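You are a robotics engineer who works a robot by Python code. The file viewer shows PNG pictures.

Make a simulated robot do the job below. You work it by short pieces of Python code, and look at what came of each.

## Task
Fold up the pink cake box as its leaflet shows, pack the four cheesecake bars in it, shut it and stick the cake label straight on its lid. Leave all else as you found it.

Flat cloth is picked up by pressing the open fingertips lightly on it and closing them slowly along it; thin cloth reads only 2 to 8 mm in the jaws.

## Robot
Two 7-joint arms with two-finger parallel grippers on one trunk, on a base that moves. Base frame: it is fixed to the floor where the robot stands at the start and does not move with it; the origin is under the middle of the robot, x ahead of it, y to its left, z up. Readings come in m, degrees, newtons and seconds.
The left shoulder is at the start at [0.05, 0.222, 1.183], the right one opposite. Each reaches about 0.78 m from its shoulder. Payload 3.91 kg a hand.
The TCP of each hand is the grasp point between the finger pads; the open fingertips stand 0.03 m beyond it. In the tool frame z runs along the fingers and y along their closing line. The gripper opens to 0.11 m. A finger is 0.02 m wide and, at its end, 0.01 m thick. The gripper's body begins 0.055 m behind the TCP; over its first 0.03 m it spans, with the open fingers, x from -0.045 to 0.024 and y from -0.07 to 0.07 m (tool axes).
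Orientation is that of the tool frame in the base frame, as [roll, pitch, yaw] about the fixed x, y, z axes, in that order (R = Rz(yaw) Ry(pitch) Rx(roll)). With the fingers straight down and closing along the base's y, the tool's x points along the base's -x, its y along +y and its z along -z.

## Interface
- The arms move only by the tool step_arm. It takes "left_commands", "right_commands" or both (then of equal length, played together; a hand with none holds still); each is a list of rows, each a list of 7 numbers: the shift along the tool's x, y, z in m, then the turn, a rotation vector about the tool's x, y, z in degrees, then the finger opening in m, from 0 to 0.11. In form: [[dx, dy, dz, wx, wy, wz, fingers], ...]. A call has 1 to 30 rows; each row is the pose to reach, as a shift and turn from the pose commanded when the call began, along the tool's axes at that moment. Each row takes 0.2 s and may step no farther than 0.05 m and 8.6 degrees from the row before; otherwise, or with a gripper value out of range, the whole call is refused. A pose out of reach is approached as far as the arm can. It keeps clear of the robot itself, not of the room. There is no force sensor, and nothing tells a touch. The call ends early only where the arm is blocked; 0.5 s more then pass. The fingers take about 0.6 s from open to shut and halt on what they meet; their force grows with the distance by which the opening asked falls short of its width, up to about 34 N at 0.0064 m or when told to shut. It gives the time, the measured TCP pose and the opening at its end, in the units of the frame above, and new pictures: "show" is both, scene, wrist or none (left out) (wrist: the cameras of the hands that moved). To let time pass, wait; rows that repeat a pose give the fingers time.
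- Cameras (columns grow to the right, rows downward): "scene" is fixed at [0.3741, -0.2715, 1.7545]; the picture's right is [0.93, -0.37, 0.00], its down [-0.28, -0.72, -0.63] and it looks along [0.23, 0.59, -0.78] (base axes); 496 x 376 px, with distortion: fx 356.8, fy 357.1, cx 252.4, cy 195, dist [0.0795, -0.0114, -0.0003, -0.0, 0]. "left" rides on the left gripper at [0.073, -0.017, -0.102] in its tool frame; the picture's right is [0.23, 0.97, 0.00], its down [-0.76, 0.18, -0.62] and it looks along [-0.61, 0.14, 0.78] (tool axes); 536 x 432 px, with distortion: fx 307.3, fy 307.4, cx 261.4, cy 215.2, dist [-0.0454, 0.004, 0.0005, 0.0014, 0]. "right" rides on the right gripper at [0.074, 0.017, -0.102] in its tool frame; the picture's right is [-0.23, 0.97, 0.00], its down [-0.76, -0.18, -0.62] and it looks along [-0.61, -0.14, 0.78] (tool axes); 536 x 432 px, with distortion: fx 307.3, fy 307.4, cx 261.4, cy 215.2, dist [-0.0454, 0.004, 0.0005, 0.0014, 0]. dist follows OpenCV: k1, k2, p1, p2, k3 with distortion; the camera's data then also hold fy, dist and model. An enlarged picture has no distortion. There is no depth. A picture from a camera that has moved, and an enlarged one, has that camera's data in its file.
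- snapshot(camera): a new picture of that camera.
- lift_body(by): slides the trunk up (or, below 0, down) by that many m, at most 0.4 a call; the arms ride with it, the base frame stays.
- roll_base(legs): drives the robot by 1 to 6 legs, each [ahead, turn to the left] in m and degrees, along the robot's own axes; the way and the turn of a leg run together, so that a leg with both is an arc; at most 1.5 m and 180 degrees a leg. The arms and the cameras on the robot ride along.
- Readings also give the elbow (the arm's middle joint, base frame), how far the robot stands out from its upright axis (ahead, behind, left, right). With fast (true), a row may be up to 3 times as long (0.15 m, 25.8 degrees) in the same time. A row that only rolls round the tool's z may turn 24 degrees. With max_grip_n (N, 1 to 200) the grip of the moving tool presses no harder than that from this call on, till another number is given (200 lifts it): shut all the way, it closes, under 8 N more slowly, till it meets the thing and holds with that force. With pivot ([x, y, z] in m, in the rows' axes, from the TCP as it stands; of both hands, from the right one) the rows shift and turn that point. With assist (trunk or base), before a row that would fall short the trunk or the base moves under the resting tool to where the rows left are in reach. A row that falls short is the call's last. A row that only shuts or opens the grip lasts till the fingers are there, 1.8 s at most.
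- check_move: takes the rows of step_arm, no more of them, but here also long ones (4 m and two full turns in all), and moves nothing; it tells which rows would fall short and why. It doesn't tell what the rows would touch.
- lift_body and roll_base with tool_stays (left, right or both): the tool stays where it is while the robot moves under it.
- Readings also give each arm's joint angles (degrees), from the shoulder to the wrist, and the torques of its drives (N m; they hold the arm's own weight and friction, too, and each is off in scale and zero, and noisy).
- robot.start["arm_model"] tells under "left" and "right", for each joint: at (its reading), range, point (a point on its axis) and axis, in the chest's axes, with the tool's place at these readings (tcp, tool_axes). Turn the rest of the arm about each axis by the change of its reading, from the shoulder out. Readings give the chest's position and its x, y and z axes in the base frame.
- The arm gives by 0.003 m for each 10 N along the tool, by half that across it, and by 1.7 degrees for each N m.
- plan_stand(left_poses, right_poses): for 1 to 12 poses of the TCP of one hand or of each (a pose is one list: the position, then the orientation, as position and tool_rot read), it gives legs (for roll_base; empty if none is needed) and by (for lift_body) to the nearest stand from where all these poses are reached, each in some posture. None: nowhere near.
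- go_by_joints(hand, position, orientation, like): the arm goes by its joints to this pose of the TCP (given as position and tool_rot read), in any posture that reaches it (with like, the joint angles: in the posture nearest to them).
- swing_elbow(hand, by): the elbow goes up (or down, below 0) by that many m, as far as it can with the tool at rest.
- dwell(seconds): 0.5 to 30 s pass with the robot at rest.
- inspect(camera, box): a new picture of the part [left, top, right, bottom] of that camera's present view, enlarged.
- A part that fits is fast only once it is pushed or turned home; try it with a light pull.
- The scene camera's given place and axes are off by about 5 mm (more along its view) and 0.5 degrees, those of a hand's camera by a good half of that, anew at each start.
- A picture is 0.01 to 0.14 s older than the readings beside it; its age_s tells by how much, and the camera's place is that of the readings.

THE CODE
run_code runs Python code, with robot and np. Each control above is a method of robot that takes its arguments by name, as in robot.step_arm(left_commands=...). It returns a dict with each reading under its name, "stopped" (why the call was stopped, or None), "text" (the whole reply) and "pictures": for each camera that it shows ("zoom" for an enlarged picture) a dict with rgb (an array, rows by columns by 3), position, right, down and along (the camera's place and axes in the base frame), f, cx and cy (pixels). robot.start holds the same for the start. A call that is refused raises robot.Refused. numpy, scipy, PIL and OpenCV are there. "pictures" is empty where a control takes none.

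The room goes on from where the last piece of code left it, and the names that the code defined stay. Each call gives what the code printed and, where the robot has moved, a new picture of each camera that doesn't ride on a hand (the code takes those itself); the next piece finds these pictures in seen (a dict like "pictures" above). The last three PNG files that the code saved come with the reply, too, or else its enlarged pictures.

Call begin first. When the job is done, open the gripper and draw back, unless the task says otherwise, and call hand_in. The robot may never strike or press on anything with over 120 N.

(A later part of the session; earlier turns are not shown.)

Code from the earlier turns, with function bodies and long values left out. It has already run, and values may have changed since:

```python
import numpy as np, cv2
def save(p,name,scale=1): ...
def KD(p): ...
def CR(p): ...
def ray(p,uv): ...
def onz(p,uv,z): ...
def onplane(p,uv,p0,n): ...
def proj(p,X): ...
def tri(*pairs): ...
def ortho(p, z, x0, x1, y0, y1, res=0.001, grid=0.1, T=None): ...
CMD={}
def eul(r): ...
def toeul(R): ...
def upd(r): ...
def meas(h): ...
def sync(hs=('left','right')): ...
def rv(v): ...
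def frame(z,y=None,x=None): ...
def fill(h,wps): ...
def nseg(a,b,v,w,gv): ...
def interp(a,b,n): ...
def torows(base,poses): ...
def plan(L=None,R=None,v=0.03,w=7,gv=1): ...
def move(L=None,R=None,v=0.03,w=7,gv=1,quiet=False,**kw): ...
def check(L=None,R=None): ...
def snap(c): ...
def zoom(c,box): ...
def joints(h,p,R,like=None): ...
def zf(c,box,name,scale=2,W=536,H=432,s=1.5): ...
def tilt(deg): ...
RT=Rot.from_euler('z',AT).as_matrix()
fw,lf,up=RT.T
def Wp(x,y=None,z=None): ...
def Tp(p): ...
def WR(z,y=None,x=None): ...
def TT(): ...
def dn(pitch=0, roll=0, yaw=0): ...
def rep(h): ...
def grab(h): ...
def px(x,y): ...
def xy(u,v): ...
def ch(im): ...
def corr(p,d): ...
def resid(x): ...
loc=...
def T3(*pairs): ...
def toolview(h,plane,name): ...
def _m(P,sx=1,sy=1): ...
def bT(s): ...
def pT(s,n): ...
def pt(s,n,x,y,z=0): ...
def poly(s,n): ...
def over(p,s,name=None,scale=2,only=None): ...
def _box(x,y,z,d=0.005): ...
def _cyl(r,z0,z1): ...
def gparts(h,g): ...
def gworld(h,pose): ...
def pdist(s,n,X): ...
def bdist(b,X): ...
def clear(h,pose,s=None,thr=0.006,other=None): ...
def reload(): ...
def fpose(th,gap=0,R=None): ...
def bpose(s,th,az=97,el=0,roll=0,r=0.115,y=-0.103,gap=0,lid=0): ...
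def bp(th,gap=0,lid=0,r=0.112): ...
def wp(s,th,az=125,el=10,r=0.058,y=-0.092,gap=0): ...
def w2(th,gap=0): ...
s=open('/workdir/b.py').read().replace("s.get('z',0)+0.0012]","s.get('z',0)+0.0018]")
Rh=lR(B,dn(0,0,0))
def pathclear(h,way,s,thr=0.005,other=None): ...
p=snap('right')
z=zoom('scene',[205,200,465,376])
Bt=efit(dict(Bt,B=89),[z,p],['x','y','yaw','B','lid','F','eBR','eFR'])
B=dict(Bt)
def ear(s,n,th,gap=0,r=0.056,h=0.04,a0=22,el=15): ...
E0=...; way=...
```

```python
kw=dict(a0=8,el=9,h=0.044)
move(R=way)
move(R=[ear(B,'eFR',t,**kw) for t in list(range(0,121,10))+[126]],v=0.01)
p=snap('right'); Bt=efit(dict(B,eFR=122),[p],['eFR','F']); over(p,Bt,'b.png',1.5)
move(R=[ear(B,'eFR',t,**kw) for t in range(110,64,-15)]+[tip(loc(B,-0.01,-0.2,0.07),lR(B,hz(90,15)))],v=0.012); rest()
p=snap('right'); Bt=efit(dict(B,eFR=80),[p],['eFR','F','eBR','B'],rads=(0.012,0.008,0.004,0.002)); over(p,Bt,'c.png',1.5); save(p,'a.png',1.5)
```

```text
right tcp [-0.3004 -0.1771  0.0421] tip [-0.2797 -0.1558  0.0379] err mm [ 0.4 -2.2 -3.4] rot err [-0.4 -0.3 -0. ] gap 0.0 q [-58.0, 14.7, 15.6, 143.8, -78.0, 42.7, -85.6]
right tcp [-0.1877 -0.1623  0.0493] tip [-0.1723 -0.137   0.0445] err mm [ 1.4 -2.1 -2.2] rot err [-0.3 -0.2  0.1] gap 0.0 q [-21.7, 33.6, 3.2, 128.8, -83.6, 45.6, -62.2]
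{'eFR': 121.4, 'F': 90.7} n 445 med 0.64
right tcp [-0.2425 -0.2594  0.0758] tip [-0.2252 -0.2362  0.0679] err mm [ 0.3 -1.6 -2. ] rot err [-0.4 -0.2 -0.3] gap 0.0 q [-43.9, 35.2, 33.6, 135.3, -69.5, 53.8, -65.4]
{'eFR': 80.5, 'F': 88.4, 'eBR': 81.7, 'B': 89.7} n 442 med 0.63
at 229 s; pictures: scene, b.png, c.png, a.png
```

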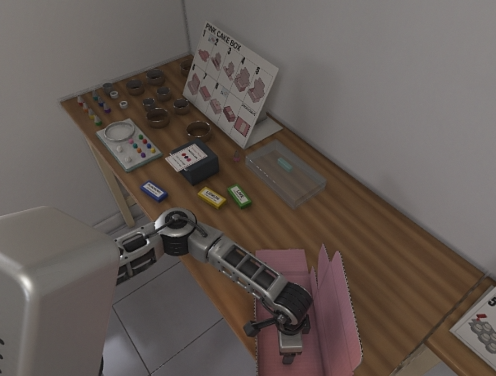

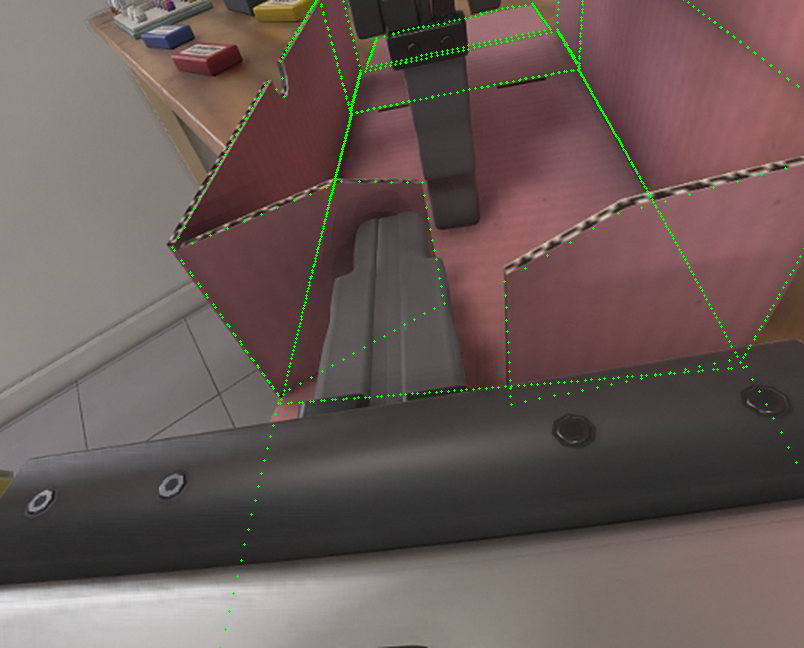

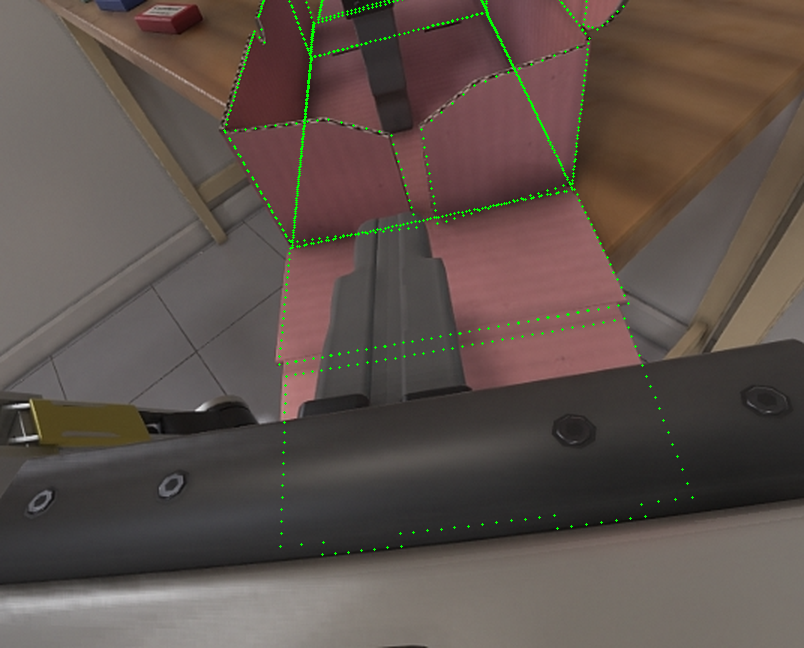

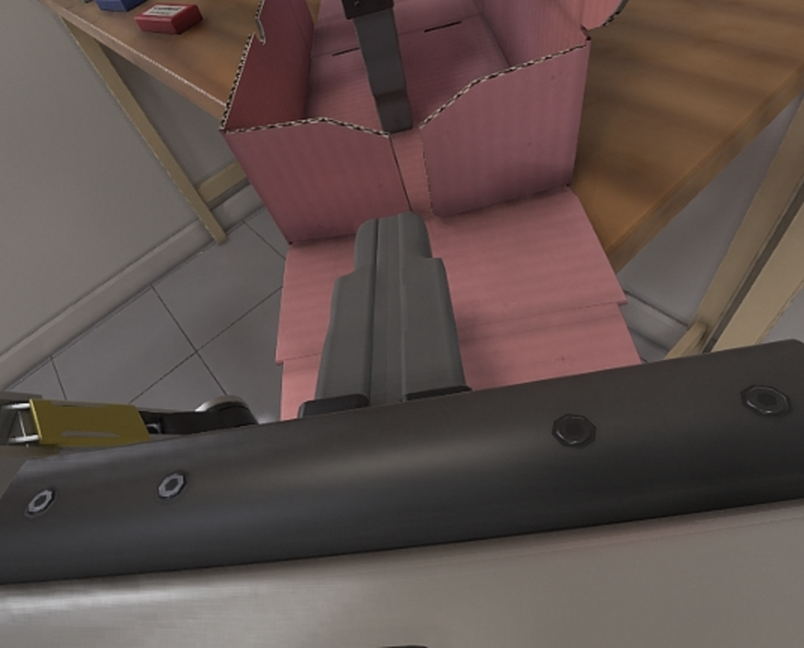

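```python
B.update(eFR=80.5,eBR=81.7,F=88.5,B=90)
move(R=[tip([-0.16,-0.36,0.13],hz(55,15))])
move(L=[tip(loc(B,-0.01,0.015,0.03),Rh,0.08),tip(loc(B,-0.03,0.015,0.10),Rh,0.04)])
Rg=lR(B,dn(0,0,90))
way=[tip(loc(B,-0.077,0.035,0.10),Rg,0.035)]
assert not pathclear('left',way,B)
move(L=way); resync('left')
move(L=[tip(loc(B,-0.0765,0.035,0.03),Rg,0.035)]); move(L=[(None,None,0.0)])
Bn=dict(B,x=-0.105,y=-0.06,yaw=36)
g0=CMD['left']; way=[carry('left',B,mix(B,Bn,t),g0) for t in np.linspace(0.1,1,10)]
check(L=way)
for t in np.linspace(0,1,7): print(clear('right',CMD['right'],mix(B,Bn,t),thr=0.02),end='')
```

```text
right tcp [-0.1758 -0.3864  0.1366] tip [-0.1593 -0.3626  0.1288] err mm [ 0.8 -2.6 -1.2] rot err [-0.4 -0.4  0.4] gap 0.0 q [-28.5, 52.3, 42.4, 109.3, -53.0, 69.6, -65.7]
left tcp [-0.1131 -0.0493  0.129 ] tip [-0.1132 -0.0492  0.099 ] err mm [ 1.5 -0.  -1. ] rot err [0.1 0.2 0.2] gap 0.0401 q [92.9, 7.6, -84.3, 85.9, -87.5, 96.4, -137.4]
left tcp [-0.1393 -0.0044  0.1302] tip [-0.1395 -0.0043  0.1002] err mm [1.4 0.9 0.2] rot err [0.3 0.3 0.5] gap 0.035 q [93.5, 17.1, -84.8, 99.0, -85.3, 95.8, -43.6]
left tcp [-0.139  -0.006   0.0582] tip [-0.139  -0.006   0.0282] err mm [ 1.4 -0.4 -1.8] rot err [ 0.   0.  -0.2] gap 0.035 q [86.8, 17.3, -90.3, 100.0, -93.3, 89.3, -43.8]
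left tcp [-0.1389 -0.0059  0.0583] tip [-0.1389 -0.0059  0.0283] err mm [ 1.4 -0.3 -1.7] rot err [ 0.   0.  -0.2] gap 0.0026 q [86.8, 17.3, -90.3, 100.0, -93.3, 89.3, -43.8]
every row is in reach
[][][][][][][]
at 237 s; pictures: scene
```

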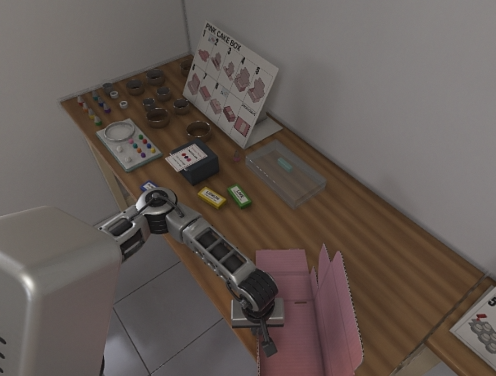

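```python
move(L=way,v=0.008,w=4)
z=zoom('scene',[175,200,435,376]); p=snap('left'); Bt=efit(Bn,[z,p],['x','y','yaw','B','lid'],rads=(0.012,0.008,0.004,0.002)); over(z,Bt,'a.png',1.8);
```

```text
left tcp [-0.1886 -0.0779  0.0589] tip [-0.1885 -0.0778  0.0289] err mm [-1.1 -1.3 -1.1] rot err [ 0.2 -0.1 -0.5] gap 0.0026 q [85.0, 4.5, -89.1, 98.5, -95.0, 91.4, 39.3]
{'x': -0.1061, 'y': -0.0634, 'yaw': 35.4, 'B': 86.5, 'lid': -1.4} n 967 med 0.62
at 241 s; pictures: scene, a.png
```

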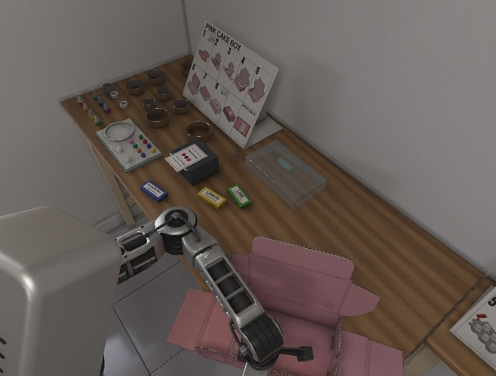

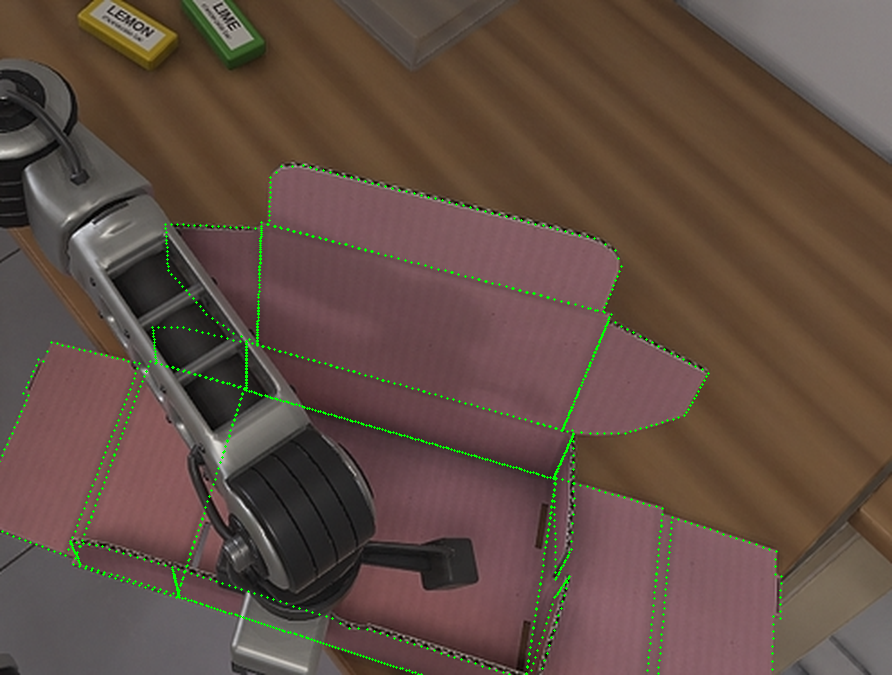

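```python
B=dict(Bt)
move(L=[(None,None,0.03)]); pl=tippos('left')
move(L=[tip([pl[0],pl[1],0.12],CMD['left'][1])])
way=[tip([-0.24,0.05,0.13],dn(0,0,100),0.0),tip([-0.24,0.28,0.13],dn(0,0,110),0.0)]
assert not pathclear('left',way,B,thr=0.015)
move(L=way)
wl=[tip([-0.19,0.30,0.13],hz(-55,60)),tip([-0.17,0.30,0.12],hz(-55,15))]
check(L=wl)
Rh=lR(B,dn(0,0,0))
wr=[tip([-0.16,-0.34,0.15],hz(55,50)),tip([-0.18,-0.32,0.15],hz(55,90)),tip([-0.18,-0.30,0.15],dn(0,0,-40)),tip([-0.18,-0.25,0.14],Rh),tip(loc(B,-0.01,-0.02,0.11),Rh,0.08)]
check(R=wr); rep('right')
iks('right',*wr[-1][:2],n=10)
```

```text
left tcp [-0.1884 -0.0779  0.0589] tip [-0.1882 -0.0779  0.0289] err mm [-0.9 -1.2 -1.1] rot err [ 0.  -0.2  0.2] gap 0.0307 q [85.0, 4.5, -89.1, 98.5, -95.0, 91.4, 39.9]
left tcp [-0.1887 -0.0789  0.1485] tip [-0.1885 -0.0789  0.1185] err mm [-0.4 -1.1 -1.5] rot err [ 0.  -0.2  0.2] gap 0.0307 q [93.5, 3.4, -80.6, 97.0, -85.4, 99.3, 40.2]
left tcp [-0.2386  0.2789  0.1596] tip [-0.2384  0.2789  0.1296] err mm [ 1.4 -1.1 -0.4] rot err [ 0.  -0.3 -0.3] gap 0.0 q [88.6, 80.2, -70.2, 133.6, -77.5, 103.2, -15.6]
every row is in reach
right hand would fall short: row 5 (row 5: joint 1, 2 at its end (1 is at the shoulder); short by 0.045 m and 0.0 degrees; another posture of the arm reaches the last pose; with assist the robot looks for a place from which the rows are in reach)
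right tcp [-0.1758 -0.3844  0.1356] tip [-0.1592 -0.3607  0.1278] err mm [ 0.8 -0.7 -2.2] rot err [-0.2 -0.3  0.2] gap 0.0 q [-29.2, 52.4, 42.1, 109.2, -52.6, 69.0, -66.6]
   [ 103.   26.  -96.   98.  -78.   88. -145.] margin 27 elbow [-0.22 -0.35  0.33]
at 246 s; pictures: scene
```

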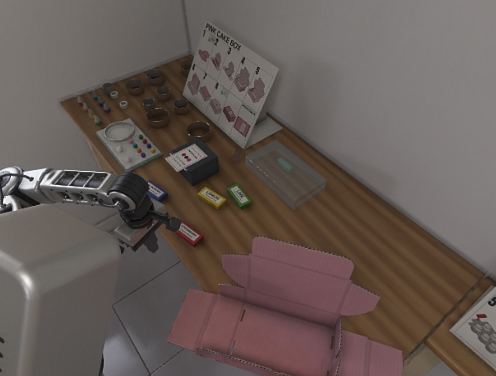

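```python
move(L=wl)
Q=tip([-0.20,-0.36,0.16],dn(0,0,-40))
joints('right',Q[0],Q[1],like=[110,65,-105,115,-78,90,-100])
wr=[tip([-0.19,-0.25,0.14],Rh),tip(loc(B,-0.01,-0.02,0.11),Rh,0.08)]
check(R=wr); assert not pathclear('right',wr,B,thr=0.012)
move(R=wr); resync('right'); resync('left')
z=zoom('scene',[175,200,435,376]); p=snap('right'); q=snap('left'); Bt=efit(B,[z,p,q],['x','y','yaw','B','lid','F','eBL','eFL','eBR','eFR']); over(z,Bt,'a.png',1.8); over(q,Bt,'b.png',1.5);
```

```text
left tcp [-0.1855  0.3233  0.1265] tip [-0.1689  0.2996  0.1188] err mm [ 1.2 -0.4 -1.3] rot err [ 0.1 -0.3 -0.1] gap 0.0 q [98.4, 110.4, -113.8, 116.5, -18.4, 45.8, -93.9]
right tcp [-0.2007 -0.3586  0.1907] tip [-0.2008 -0.3587  0.1607] err mm [0. 0. 0.] rot err [0. 0. 0.] gap 0.0 q [106.6, 80.1, -85.5, 119.7, -76.7, 106.8, -98.2]
every row is in reach
right tcp [-0.1026 -0.0868  0.1395] tip [-0.1025 -0.0866  0.1095] err mm [ 0.1 -1.3 -0.5] rot err [ 0.3 -0.  -0.2] gap 0.0802 q [97.0, 26.6, -87.9, 97.5, -83.1, 94.1, -143.9]
{'x': -0.1063, 'y': -0.0636, 'yaw': 35.6, 'B': 86.5, 'lid': -1.4, 'F': 89.8, 'eBL': 1.1, 'eFL': -0.2, 'eBR': 83.0, 'eFR': 79.9} n 1780 med 0.70
at 260 s; pictures: scene, a.png, b.png
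```

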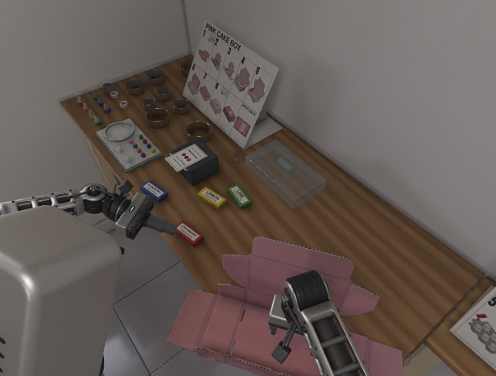

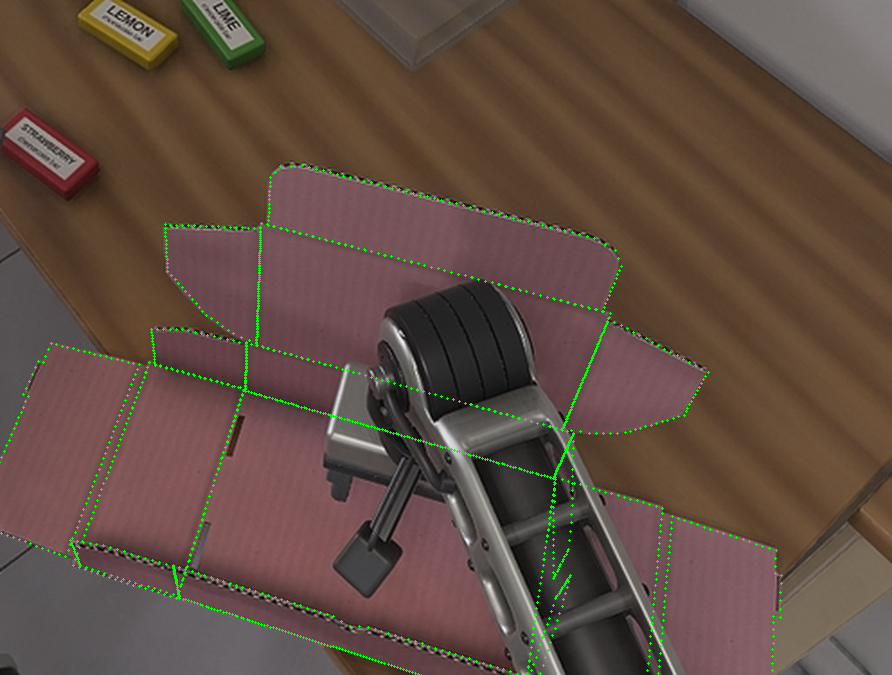

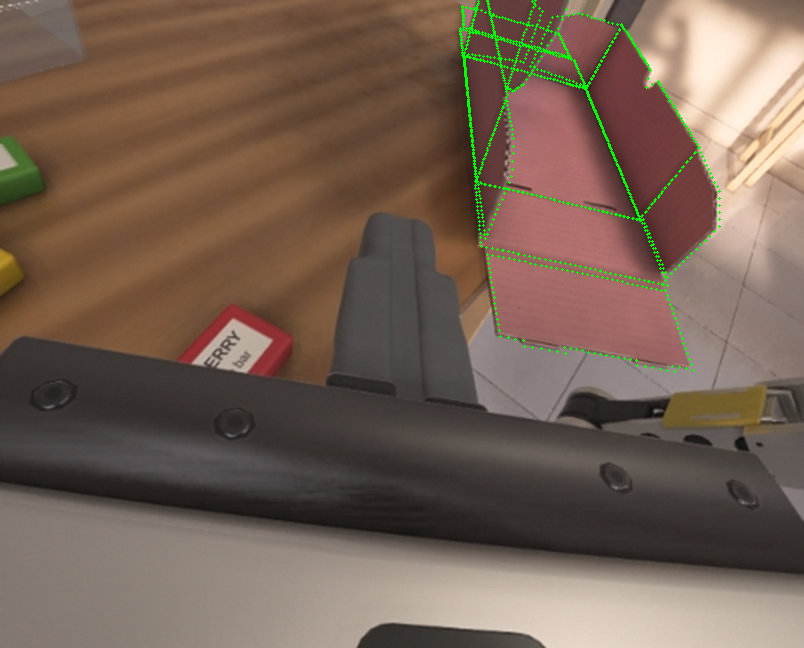

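```python
B=dict(Bt)
s=open('/workdir/b.py').read().replace("OBS={'table'","OBS={'straw':((-.15,-.085),(.29,.395),(0,.024)),'lime':((.06,.12),(.315,.42),(0,.024)),'lemon':((-.02,.05),(.365,.47),(0,.024)),'table'"); open('/workdir/b.py','w').write(s); reload()
hold=tip(loc(B,-0.01,-0.02,0.003),Rh,0.08)
E0=ear(B,'eBL',-15)
way=[tip(loc(B,0.10,0.24,0.06),E0[1]),E0]
print(pathclear('left',way,B,thr=0.01))
seq=way+[ear(B,'eBL',t) for t in (0,30,60,90,125,60)]
kw=dict(a0=0,el=9,h=0.044)
E1=ear(B,'eFL',-14,**kw)
way2=[tip(loc(B,0.0,0.215,0.05),lR(B,hz(-90,9))),tip(loc(B,-0.10,0.21,0.047),E1[1]),E1]
seq+=way2+[ear(B,'eFL',t,**kw) for t in (0,30,60,90,125)]
check(L=seq)
for th in (0,30,60,90,125): print(th,clear('left',ear(B,'eBL',th),dict(B,eBL=th),other=hold),clear('left',ear(B,'eFL',th,**kw),dict(B,eBL=83,eFL=th),other=hold))
```

```text
Traceback (most recent call last):
  File "code64", line 5, in <module>
    E0=ear(B,'eBL',-15)
TypeError: 'list' object is not callable
at 260 s; pictures: none, as the robot has not moved
```

```python
open('/workdir/b.py','a').write('''
def ear(s,n,th,gap=0,r=0.056,h=0.04,a0=22,el=15):
    sx=1 if n[1]=='B' else -1; sy=1 if n[2]=='L' else -1
    az=-sy*(90+sx*np.interp(th,[0,60,120],[a0,min(a0,10),-5]))
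    return push(dict(s,**{n:th}),n,(sx*(0.076+h),sy*(0.1155+r)),lR(s,hz(az,el)),gap=gap)
'''); reload()
E0=ear(B,'eBL',-15)
way=[tip(loc(B,0.10,0.24,0.06),E0[1]),E0]
print(pathclear('left',way,B,thr=0.01))
seq=way+[ear(B,'eBL',t) for t in (0,30,60,90,125,60)]
kw=dict(a0=0,el=9,h=0.044)
E1=ear(B,'eFL',-14,**kw)
way2=[tip(loc(B,0.0,0.215,0.05),lR(B,hz(-90,9))),tip(loc(B,-0.10,0.21,0.047),E1[1]),E1]
seq+=way2+[ear(B,'eFL',t,**kw) for t in (0,30,60,90,125)]
check(L=seq)
for th in (0,30,60,90,125): print(th,clear('left',ear(B,'eBL',th),dict(B,eBL=th),other=hold),clear('left',ear(B,'eFL',th,**kw),dict(B,eBL=83,eFL=th),other=hold))
```

```text
0
left hand would fall short: row 10, 11, 12 (row 10: joint 4, 7 at its end (1 is at the shoulder); short by 0.062 m and 0.0 degrees; another posture of the arm reaches the last pose; with assist the robot looks for a place from which the rows are in reach)
0 ['f+/eBL 0.2'] ['f-/eFL 0.2']
30 ['f+/eBL 0.2'] ['f-/eFL 0.2']
60 ['f+/eBL 0.2', 'f-/eBL 3.8'] ['f+/eFL 5.4', 'f-/eFL 0.2']
90 ['f+/eBL 0.7', 'f-/eBL 0.2'] ['f+/eFL 0.7', 'f-/eFL 0.2']
125 ['f+/eBL 5.4', 'f-/eBL 0.2'] ['f+/eFL 0.2', 'f-/eFL 5.4']
at 260 s; pictures: scene
```

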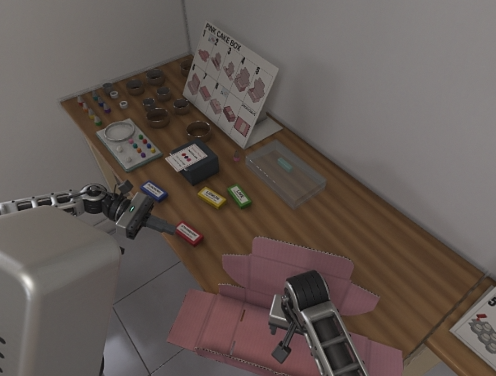

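```python
upd(robot.lift_body(by=0.07)); sync(); rep('left')
check(L=seq); check(R=[hold])
iks('left',*E1[:2],n=12);
```

```text
left tcp [-0.1851  0.3232  0.1963] tip [-0.1685  0.2995  0.1884] err mm [0. 0. 0.] rot err [0. 0. 0.] gap 0.0 q [99.1, 110.1, -115.5, 116.1, -18.4, 45.5, -94.7]
every row is in reach
every row is in reach
   [ -31.   46.  -36.  133.  -47.    1. -122.] margin 11 elbow [-0.58  0.41  0.15]
   [-12.  57. -59. 133. -90. -16. -73.] margin 11 elbow [-0.51  0.45  0.17]
   [ -1.  60. -71. 133.  92.  22. 108.] margin 11 elbow [-0.48  0.45  0.17]
   [-46.  18. -13. 133. -95.  32. -87.] margin 11 elbow [-0.68  0.29  0.13]
   [-47.  14. -11. 133.  84. -37.  93.] margin 11 elbow [-0.68  0.28  0.13]
   [-35.  42. -32. 133. -84.   6. -87.] margin 11 elbow [-0.6   0.4   0.14]
at 262 s; pictures: scene
```

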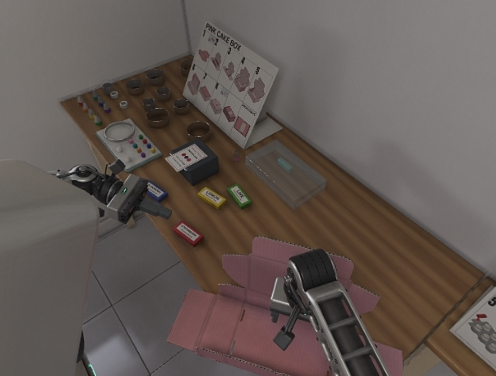

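```python
move(R=[tip(loc(B,-0.01,-0.02,0.02),Rh,0.08)]); resync('right')
move(R=[tip(loc(B,-0.01,-0.02,0.006),Rh,0.08),tip(loc(B,-0.01,-0.02,-0.002),Rh,0.08)],v=0.006)
assert not pathclear('left',way,B,thr=0.01)
move(L=way[:1]); resync('left'); move(L=way[1:])
move(L=[ear(B,'eBL',t) for t in list(range(0,121,10))+[128]],v=0.01)
p=snap('left'); z=zoom('scene',[175,200,435,376]); Bt=efit(dict(B,eBL=124),[p,z],['x','y','yaw','eBL','B','lid']); over(p,Bt,'b.png',1.5)
move(L=[ear(B,'eBL',t) for t in range(110,49,-15)],v=0.012); rest()
p=snap('left'); z=zoom('scene',[175,200,435,376]); Bt=efit(dict(Bt,eBL=83),[p,z],['x','y','yaw','eBL','B','lid'],rads=(0.012,0.008,0.004,0.002)); over(p,Bt,'c.png',1.5);
```

```text
right tcp [-0.1022 -0.0859  0.0502] tip [-0.1022 -0.0861  0.0202] err mm [ 0.5 -0.3  0.2] rot err [-0.3  0.   0.1] gap 0.0802 q [82.4, 25.2, -99.0, 95.3, -98.3, 78.7, -143.9]
right tcp [-0.1034 -0.0862  0.0337] tip [-0.1033 -0.0861  0.0037] err mm [-0.6 -0.6  5.7] rot err [ 0.2 -0.1  0.1] gap 0.0801 q [80.5, 24.8, -99.8, 94.0, -99.8, 77.0, -144.3]
left tcp [-0.1716  0.2166  0.0692] tip [-0.1648  0.1884  0.0615] err mm [-0.1 -1.4  1.4] rot err [-0.2 -0.1  0.1] gap 0.0 q [85.7, 76.2, -130.0, 103.2, 9.2, 46.6, -135.4]
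left tcp [-0.1259  0.1595  0.0468] tip [-0.1191  0.1313  0.0391] err mm [-1.3 -1.4 -1.1] rot err [-0.2 -0.  -0. ] gap 0.0 q [77.9, 63.3, -121.6, 97.6, 16.0, 40.2, -137.3]
left tcp [-0.1532  0.0484  0.0529] tip [-0.1344  0.0263  0.0451] err mm [-0.4  1.6  0.4] rot err [ 0.1 -0.1 -0.3] gap 0.0 q [5.6, 46.7, -45.5, 123.4, 19.5, -15.9, -163.8]
{'x': -0.1059, 'y': -0.0632, 'yaw': 35.8, 'eBL': 128.9, 'B': 90.5, 'lid': -1.6} n 1113 med 0.52
left tcp [-0.1781  0.1161  0.0501] tip [-0.1665  0.0895  0.0424] err mm [-1.7  0.3 -1.7] rot err [-0.1 -0.1 -0. ] gap 0.0 q [42.8, 70.5, -86.7, 117.2, 13.2, 16.6, -143.0]
{'x': -0.1057, 'y': -0.0622, 'yaw': 35.7, 'eBL': 85.4, 'B': 89.5, 'lid': -2.6} n 1243 med 0.65
at 277 s; pictures: scene, b.png, c.png
```

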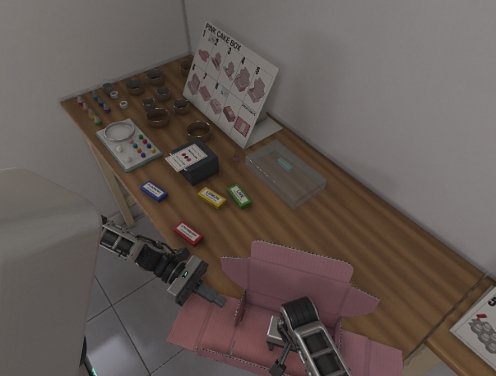

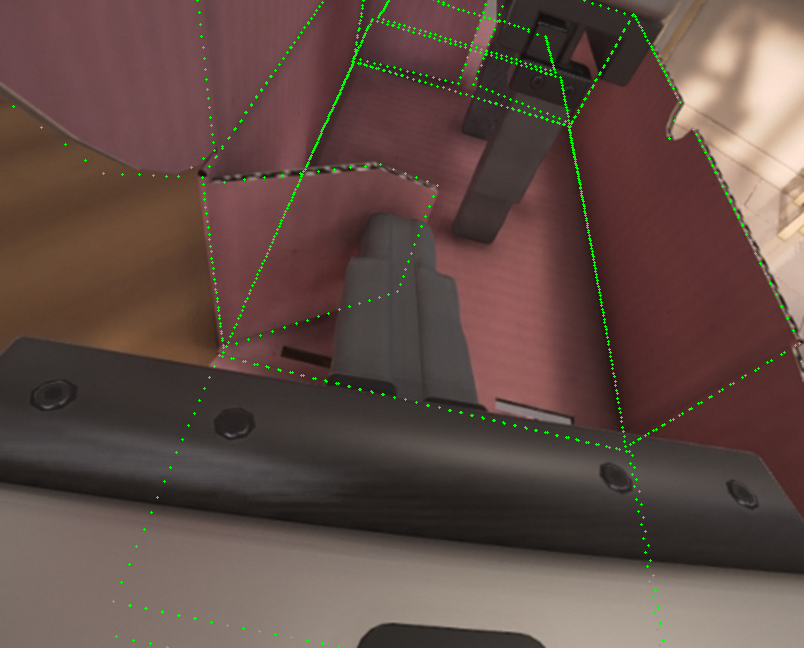

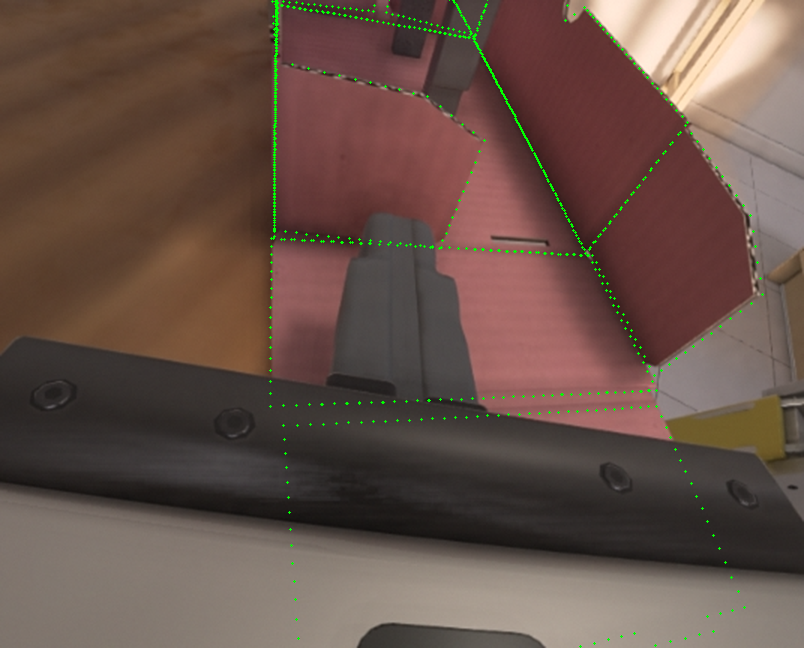

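```python
B=dict(Bt)
E1=ear(B,'eFL',-14,**kw)
way2=[tip(loc(B,0.0,0.215,0.05),lR(B,hz(-90,9))),tip(loc(B,-0.10,0.21,0.047),E1[1]),E1]
assert not pathclear('left',way2,B,thr=0.003)
r=check(L=way2+[ear(B,'eFL',t,**kw) for t in (0,30,60,90,125)])
assert 'every row' in r['text']
move(L=way2)
move(L=[ear(B,'eFL',t,**kw) for t in list(range(0,121,10))+[128]],v=0.01)
p=snap('left'); Bt=efit(dict(B,eFL=126),[p],['eFL','F']); over(p,Bt,'b.png',1.5)
move(L=[ear(B,'eFL',t,**kw) for t in range(110,64,-15)]+[tip(loc(B,-0.01,0.2,0.07),lR(B,hz(-90,15)))],v=0.012); rest()
p=snap('left'); Bt=efit(dict(B,eFL=84),[p],['eFL','F','eBL','B'],rads=(0.012,0.008,0.004,0.002)); over(p,Bt,'c.png',1.5);
```

```text
every row is in reach
left tcp [-0.304   0.0395  0.0505] tip [-0.2868  0.0154  0.0458] err mm [-1.4  1.1  0.1] rot err [-0.   0.  -0.3] gap 0.0 q [-30.7, 47.9, -36.5, 135.2, 4.8, -0.6, -172.6]
left tcp [-0.1942  0.0191  0.0509] tip [-0.179  -0.0063  0.0463] err mm [-0.4  0.5  0.3] rot err [-0.1 -0.2  0.2] gap 0.0 q [9.5, 49.4, -56.5, 121.9, 11.9, -2.6, -158.2]
{'eFL': 123.3, 'F': 91.7} n 347 med 0.79
left tcp [-0.2478  0.1182  0.077 ] tip [-0.2309  0.0946  0.0692] err mm [-0.3  0.3 -0.8] rot err [-0.   0.2  0. ] gap 0.0 q [-28.2, 68.9, -22.2, 137.5, 11.1, 0.8, -153.7]
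{'eFL': 86.1, 'F': 89.3, 'eBL': 86.2, 'B': 88.7} n 446 med 0.53
at 288 s; pictures: scene, b.png, c.png
```

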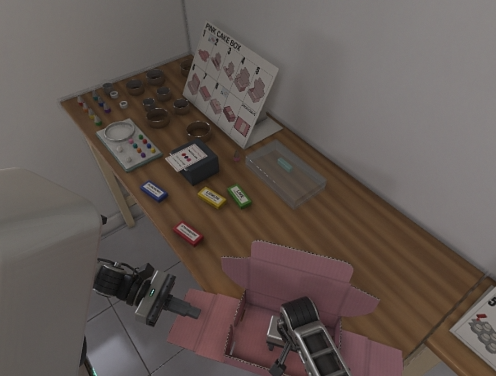

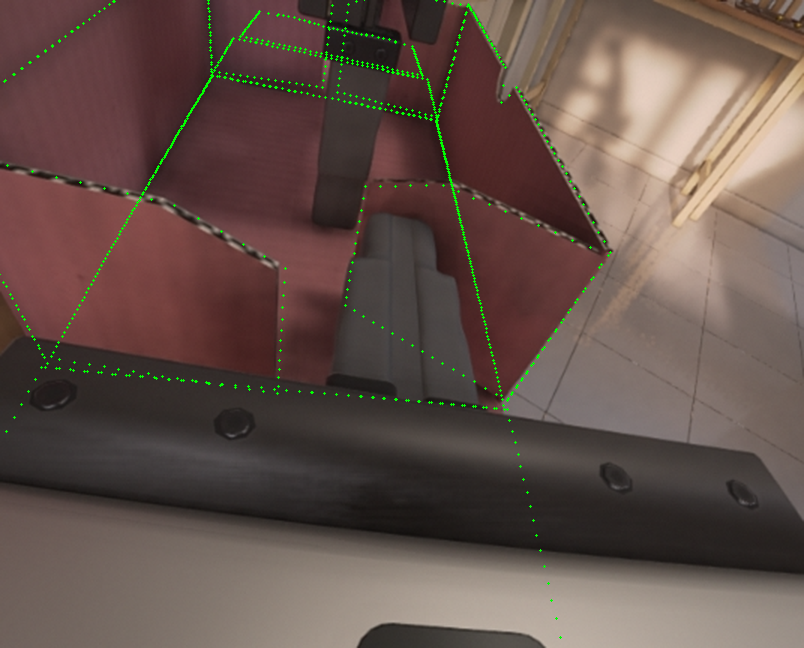

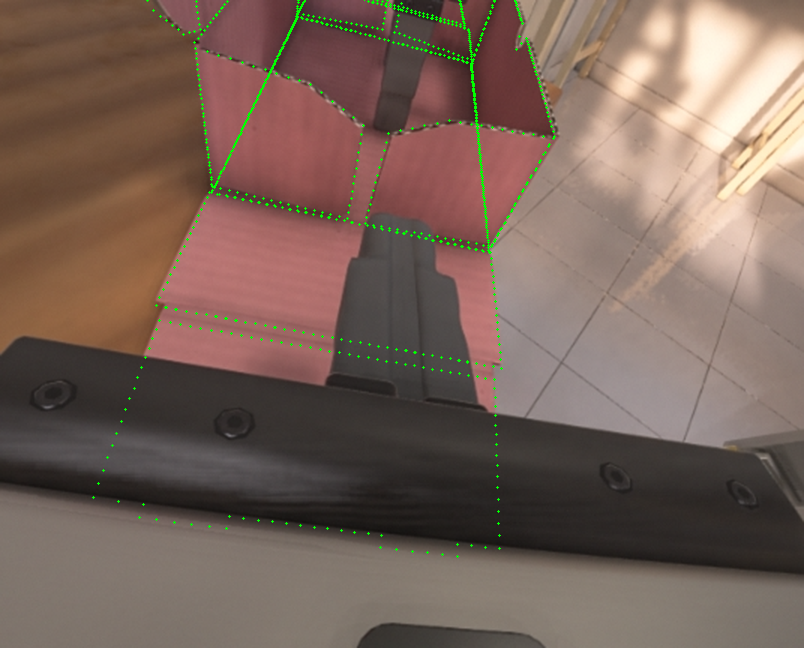

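```python
B=dict(Bt)
open('/workdir/b.py','a').write('''
def sidep(s,n,th,gap=0,x=0.0):
    sy=1 if n=='L' else -1; r=np.interp(th,[0,10,30],[0.098,0.085,0.06])
    return push(dict(s,**{'s'+n:th}),'s'+n,(x,sy*(HY+r)),lR(s,hz(-sy*90,np.interp(th,[0,40,90],[0,0,8]))),gap=gap)
'''); reload()
S0=sidep(B,'L',0,0.016)
way=[tip(loc(B,0.0,0.305,0.05),S0[1]),tip(loc(B,0.0,0.305,-0.028),S0[1]),S0]
print(pathclear('left',way,B,thr=0.006))
check(L=way+[sidep(B,'L',t) for t in (0,10,20,30,60,90)])
for th in (0,10,20,30,60,90): print(th,clear('left',sidep(B,'L',th),dict(B,sL=th),other=CMD['right']))
```

```text
0
every row is in reach
0 ['f+/iL 0.2', 'f-/iL 0.2']
10 ['f+/tL 3.7', 'f+/iL 0.2', 'f-/tL 3.7', 'f-/iL 0.2']
20 ['f+/sL 0.4', 'f+/tL 0.2', 'f+/iL 2.3', 'f-/sL 0.4', 'f-/tL 0.2', 'f-/iL 2.3']
30 ['f+/sL 0.2', 'f+/tL 5.1', 'f-/sL 0.2', 'f-/tL 5.1']
60 ['f+/sL 0.2', 'f+/tL 5.1', 'f-/sL 0.2', 'f-/tL 5.1']
90 ['f+/eFL -0.9', 'f+/eBL 4.9', 'f+/sL 0.2', 'f+/tL 4.0', 'f-/eFL 4.3', 'f-/eBL -1.0', 'f-/sL 0.2', 'f-/tL 4.0']
at 288 s; pictures: scene
```

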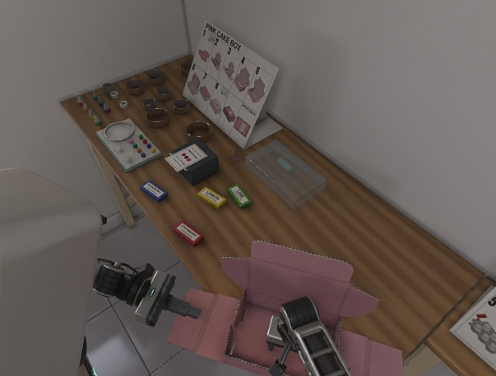

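```python
move(L=way)
move(L=[sidep(B,'L',t) for t in (0,5,10,15,20,25,30,40,50,60)],v=0.01)
z=zoom('scene',[170,230,370,376]); Bt=efit(dict(B,sL=57),[z],['x','y','yaw','sL','tL','B','F','lid']); over(z,Bt,'a.png',1.8)
move(L=[sidep(B,'L',t) for t in (70,80,88)],v=0.006)
p=snap('left'); z=zoom('scene',[170,230,370,376]); Bt=efit(dict(Bt,sL=85,eBL=90,eFL=90),[z,p],['x','y','yaw','sL','tL','B','F','lid']); over(z,Bt,'b.png',1.8); save(p,'c.png',1.5)
```

```text
left tcp [-0.2482  0.1376 -0.0269] tip [-0.2307  0.1132 -0.0269] err mm [ 0.7  0.7 -1. ] rot err [-0.1 -0.1 -0. ] gap 0.0 q [-28.0, 44.3, -22.8, 105.1, -15.7, 36.6, -144.2]
left tcp [-0.2139  0.0876  0.0514] tip [-0.1963  0.0633  0.0498] err mm [-1.3  1.1 -0.6] rot err [-0.1  0.   0.3] gap 0.0 q [-17.6, 50.7, -30.4, 123.1, -18.5, 12.5, -133.1]
{'x': -0.1019, 'y': -0.0677, 'yaw': 35.6, 'sL': 54.0, 'tL': 2.5, 'B': 88.4, 'F': 87.3, 'lid': -2.3} n 746 med 0.47
left tcp [-0.1954  0.063   0.0651] tip [-0.1781  0.0388  0.0612] err mm [-0.9  1.9 -0.6] rot err [-0.2  0.  -0.2] gap 0.0 q [-2.1, 54.1, -44.1, 125.9, -18.3, 0.2, -127.4]
{'x': -0.1021, 'y': -0.0683, 'yaw': 35.8, 'sL': 85.1, 'tL': -4.8, 'B': 88.0, 'F': 86.3, 'lid': -1.9} n 852 med 0.46
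at 296 s; pictures: scene, a.png, b.png, c.png
```

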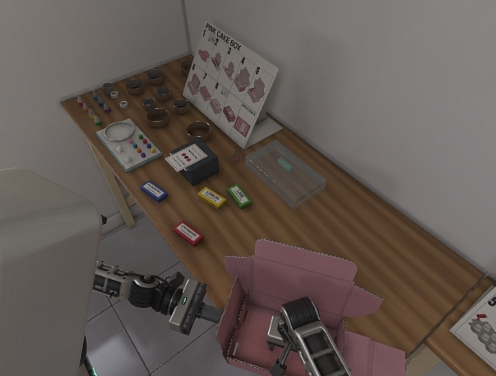

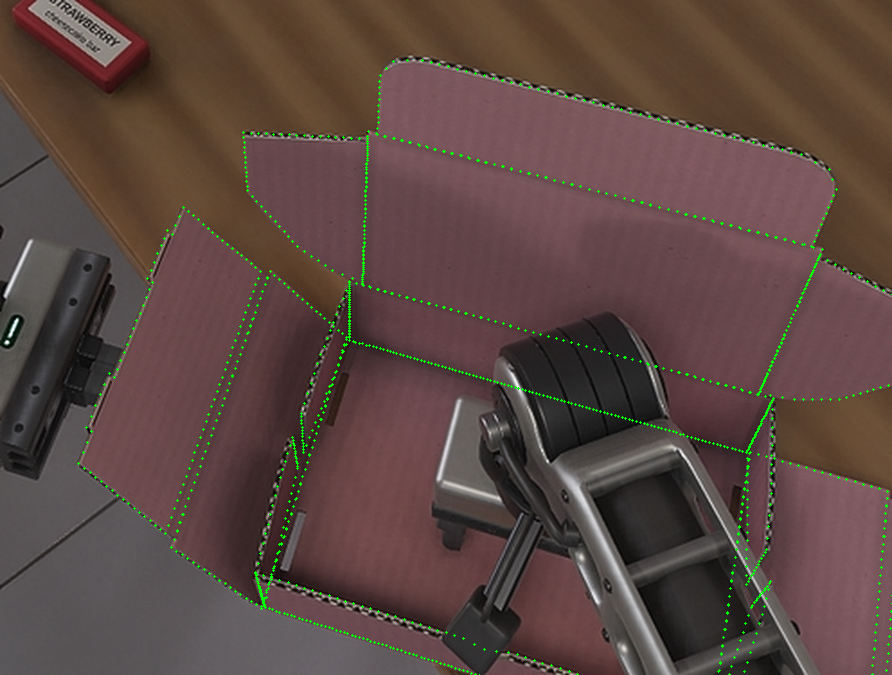

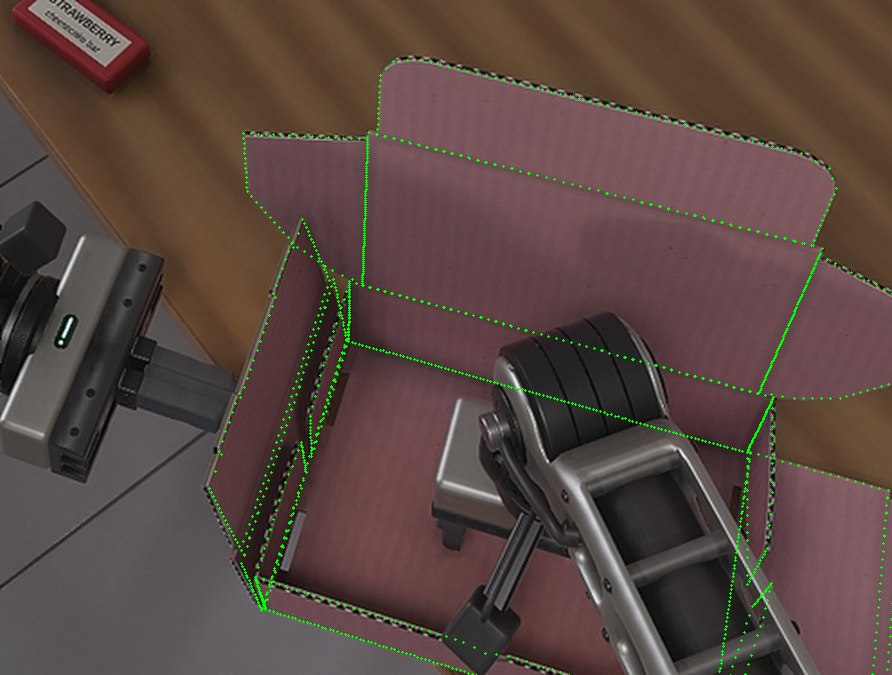

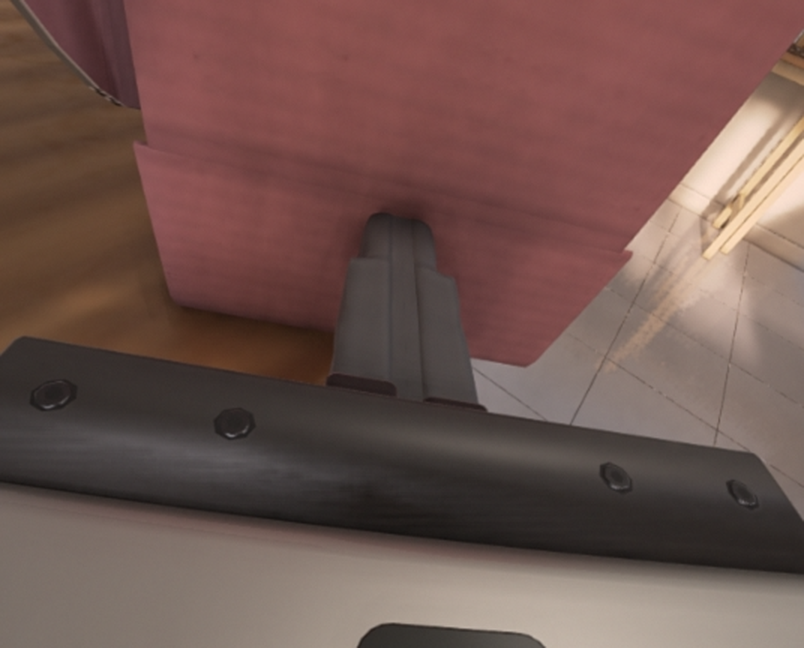

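```python
B.update({k:Bt[k] for k in ('x','y','yaw')})
move(L=[sidep(B,'L',t) for t in (86,91)],v=0.003); rest(1)
p=snap('left'); z=zoom('scene',[170,230,370,376]); Bt=efit(dict(Bt,sL=89,tL=0,eBL=90,eFL=90),[z,p],['x','y','yaw','sL','tL','B','F','lid']); over(z,Bt,'b.png',1.8)
move(L=[sidep(B,'L',t) for t in (80,70,60,50,40)],v=0.01); rest(1)
p=snap('left'); z=zoom('scene',[170,230,370,376]); Bt=efit(dict(Bt,sL=56,tL=0,eBL=88,eFL=88),[z,p],['x','y','yaw','sL','tL','B','F','lid','eBL','eFL'],rads=(0.012,0.008,0.004,0.002)); over(z,Bt,'c.png',1.8);
```

```text
left tcp [-0.1901  0.0554  0.0647] tip [-0.1728  0.0313  0.0606] err mm [-1.2  3.4 -1.3] rot err [-0.2  0.1 -0.2] gap 0.0 q [1.8, 53.4, -47.6, 125.6, -18.0, -2.1, -126.9]
{'x': -0.1021, 'y': -0.0682, 'yaw': 35.7, 'sL': 92.7, 'tL': -4.3, 'B': 87.8, 'F': 87.1, 'lid': -1.7} n 858 med 0.47
left tcp [-0.22    0.0941  0.0323] tip [-0.2025  0.0698  0.0321] err mm [-1.4  1.  -1. ] rot err [ 0.4  0.  -0.1] gap 0.0 q [-21.5, 45.9, -26.8, 117.6, -20.5, 20.9, -135.2]
{'x': -0.1017, 'y': -0.0675, 'yaw': 35.6, 'sL': 56.9, 'tL': 2.5, 'B': 88.4, 'F': 85.4, 'lid': -2.4, 'eBL': 87.6, 'eFL': 85.7} n 849 med 0.51
at 301 s; pictures: scene, b.png, c.png
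```

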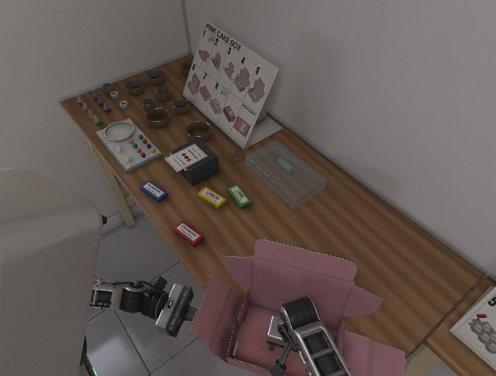

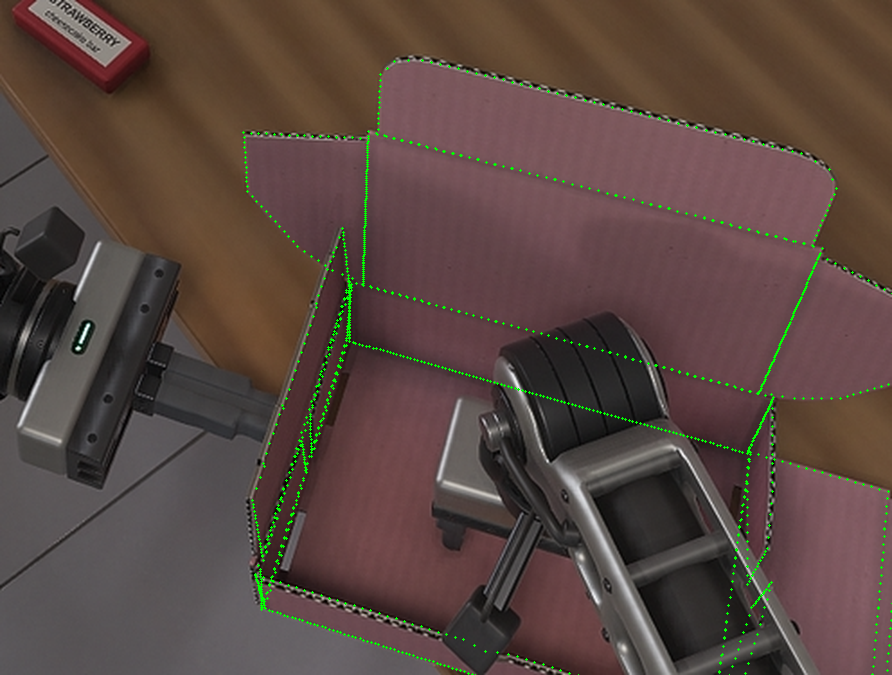

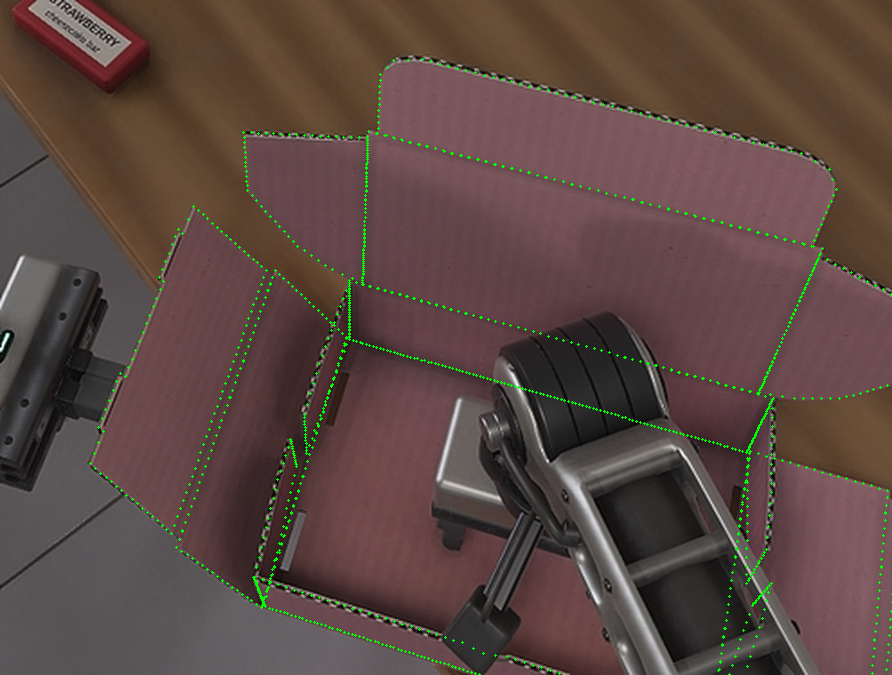

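```python
B=dict(Bt,F=87)
move(L=[tip(loc(B,0,0.24,0.03),CMD['left'][1]),tip(loc(B,0,0.30,0.08),lR(B,hz(-90,10))),tip([-0.20,0.29,0.16],hz(-65,25))])
open('/workdir/b.py','a').write('''
def rollp(s,n,phi,sa=90,rho=0.05,x=0.0,extra=0.0,g=None):
    sy=1 if n=='L' else -1; s2=dict(s,**{'s'+n:sa,'t'+n:phi/2,'i'+n:phi/2})
    A=pt(s2,'s'+n,x,sy*(0.1925-rho),-0.0015); Bp=pt(s2,'i'+n,x,sy*(0.1995+rho),-0.0015)
    d=Bp-A; gg=np.linalg.norm(d); y=d/gg*(-sy); xx=rv([0,0,s['yaw']])@np.array([-1.,0,0]); z=np.cross(xx,y)
    R=RT@np.array([xx,y,z]).T
    return (Wp((A+Bp)/2-0.03*z),R,(gg+extra) if g is None else g),s2
'''); reload()
Bn=dict(B,x=-0.10,y=-0.085,yaw=0,sL=57)
hl=tip(loc(Bn,-0.01,0.035,0.003),lR(Bn,dn()),0.07); hr=tip(loc(Bn,-0.01,-0.035,0.003),lR(Bn,dn()),0.07)
c,C=chest()
for n,h,o in (('R','right',hl),('L','left',hr)):
    for phi in (0,45,90,135,180):
        P_,s2=rollp(dict(Bn,**({} if n=='R' else dict(sR=90,tR=90,iR=90))),n,phi,x=-0.005); print(n,phi,Tp(P_[0]),np.round(P_[1][:,2]@RT,2),round(P_[2],3),clear(h,P_,s2,other=o,thr=0.004),clear('left' if n=='R' else 'right',o,s2)[4:])
    for phi in (0,180):
        iks(h,*rollp(Bn,n,phi)[0][:2],ch=(c-up*0.06,C),n=12); print()
iks('right',*sidep(Bn,'R',0,0.016)[:2],ch=(c-up*0.06,C),n=12);
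```

```text
left tcp [-0.2121  0.3152  0.1721] tip [-0.2007  0.2905  0.1595] err mm [-0.6  0.6 -0.6] rot err [-0.3  0.1 -0.2] gap 0.0 q [-46.6, 61.3, 47.0, 116.4, -48.9, 66.5, -71.3]
R 0 [-0.105  -0.2337  0.0806] [0. 1. 0.] 0.107 ['f+/iR 0.5', 'f-/eFR -0.8', 'f-/eBR -0.6', 'f-/sR 0.5'] []
R 45 [-0.105  -0.2122  0.085 ] [ 0.    0.92 -0.38] 0.101 ['f+/iR 0.5', 'f-/eFR -1.0', 'f-/eBR -0.8', 'f-/sR 0.5'] []
R 90 [-0.105  -0.1967  0.0765] [ 0.    0.71 -0.71] 0.08 ['f+/iR 0.5', 'f-/eFR -1.0', 'f-/eBR -0.9', 'f-/sR 0.5'] []
R 135 [-0.105 -0.193  0.064] [-0.    0.38 -0.92] 0.048 ['f+/iR 0.5', 'f-/eFR -0.9', 'f-/eBR -0.5', 'f-/sR 0.5'] []
R 180 [-0.105  -0.1987  0.0571] [ 0. -0. -1.] 0.01 ['f+/tR 0.5', 'f+/iR 0.5', 'f-/eFR -1.0', 'f-/eBR -0.6', 'f-/sR 0.5', 'f-/tR 0.5'] []
   [  76.   63. -107.   82.    8.   72.  148.] margin 24 elbow [-0.34 -0.49  0.23]
   [ 19.  33.  -2.  82. 123. -92.  11.] margin 23 elbow [-0.39 -0.4   0.04]
   [  19.   29.    3.   82.  -62.   96. -167.] margin 5 elbow [-0.38 -0.38  0.03]
   [  90.   59. -129.   82. -160.  -74.  -41.] margin 4 elbow [-0.32 -0.48  0.26]

   [  93.   45.  -98.  105.  -90.   84. -120.] margin 31 elbow [-0.26 -0.44  0.28]
   [ 84.  46. -86. 105.  86. -90.  59.] margin 25 elbow [-0.26 -0.44  0.25]

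L 0 [-0.105   0.0637  0.0806] [-0. -1.  0.] 0.107 ['f+/eFL -0.2', 'f+/eBL -0.8', 'f+/sL 0.5', 'f-/iL 0.5'] []
L 45 [-0.105   0.0422  0.085 ] [-0.   -0.92 -0.38] 0.101 ['f+/eFL -0.9', 'f+/eBL -0.8', 'f+/sL 0.5', 'f-/iL 0.5'] []
L 90 [-0.105   0.0267  0.0765] [-0.   -0.71 -0.71] 0.08 ['f+/eFL -0.9', 'f+/eBL -0.8', 'f+/sL 0.5', 'f-/iL 0.5'] []
L 135 [-0.105  0.023  0.064] [ 0.   -0.38 -0.92] 0.048 ['f+/eFL -0.9', 'f+/eBL -0.8', 'f+/sL 0.5', 'f-/iL 0.5'] []
L 180 [-0.105   0.0287  0.0571] [-0.  0. -1.] 0.01 ['f+/eFL -0.6', 'f+/eBL -0.8', 'f+/sL 0.5', 'f+/tL 0.5', 'f-/tL 0.5', 'f-/iL 0.5'] []
   [ 19.  19. -10.  93. 109. -79.  18.] margin 36 elbow [-0.38  0.3   0.01]
   [  79.   50. -112.   93.   18.   51.  141.] margin 31 elbow [-0.29  0.42  0.22]
   [  90.   45. -128.   93. -148.  -54.  -49.] margin 16 elbow [-0.27  0.41  0.26]
   [  19.   18.  -10.   93.  -72.   80. -162.] margin 10 elbow [-0.38  0.3   0.01]

   [  96.   21. -102.   95.  -85.   80. -107.] margin 35 elbow [-0.2   0.29  0.3 ]
   [ 89.  22. -93.  95.  89. -86.  73.] margin 29 elbow [-0.2   0.3   0.27]

   [  43.   49.  -66.   41.  -16.  100. -121.] margin 15 elbow [-0.34 -0.45  0.12]
   [  34.   44.  -36.   41.  -37.  104. -113.] margin 11 elbow [-0.35 -0.44  0.09]
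   [  66.   47. -126.   41. -156. -101.   43.] margin 8 elbow [-0.3  -0.45  0.17]
   [  30.   37.  -15.   41.  126. -109.   72.] margin 6 elbow [-0.35 -0.42  0.07]
at 304 s; pictures: scene
```

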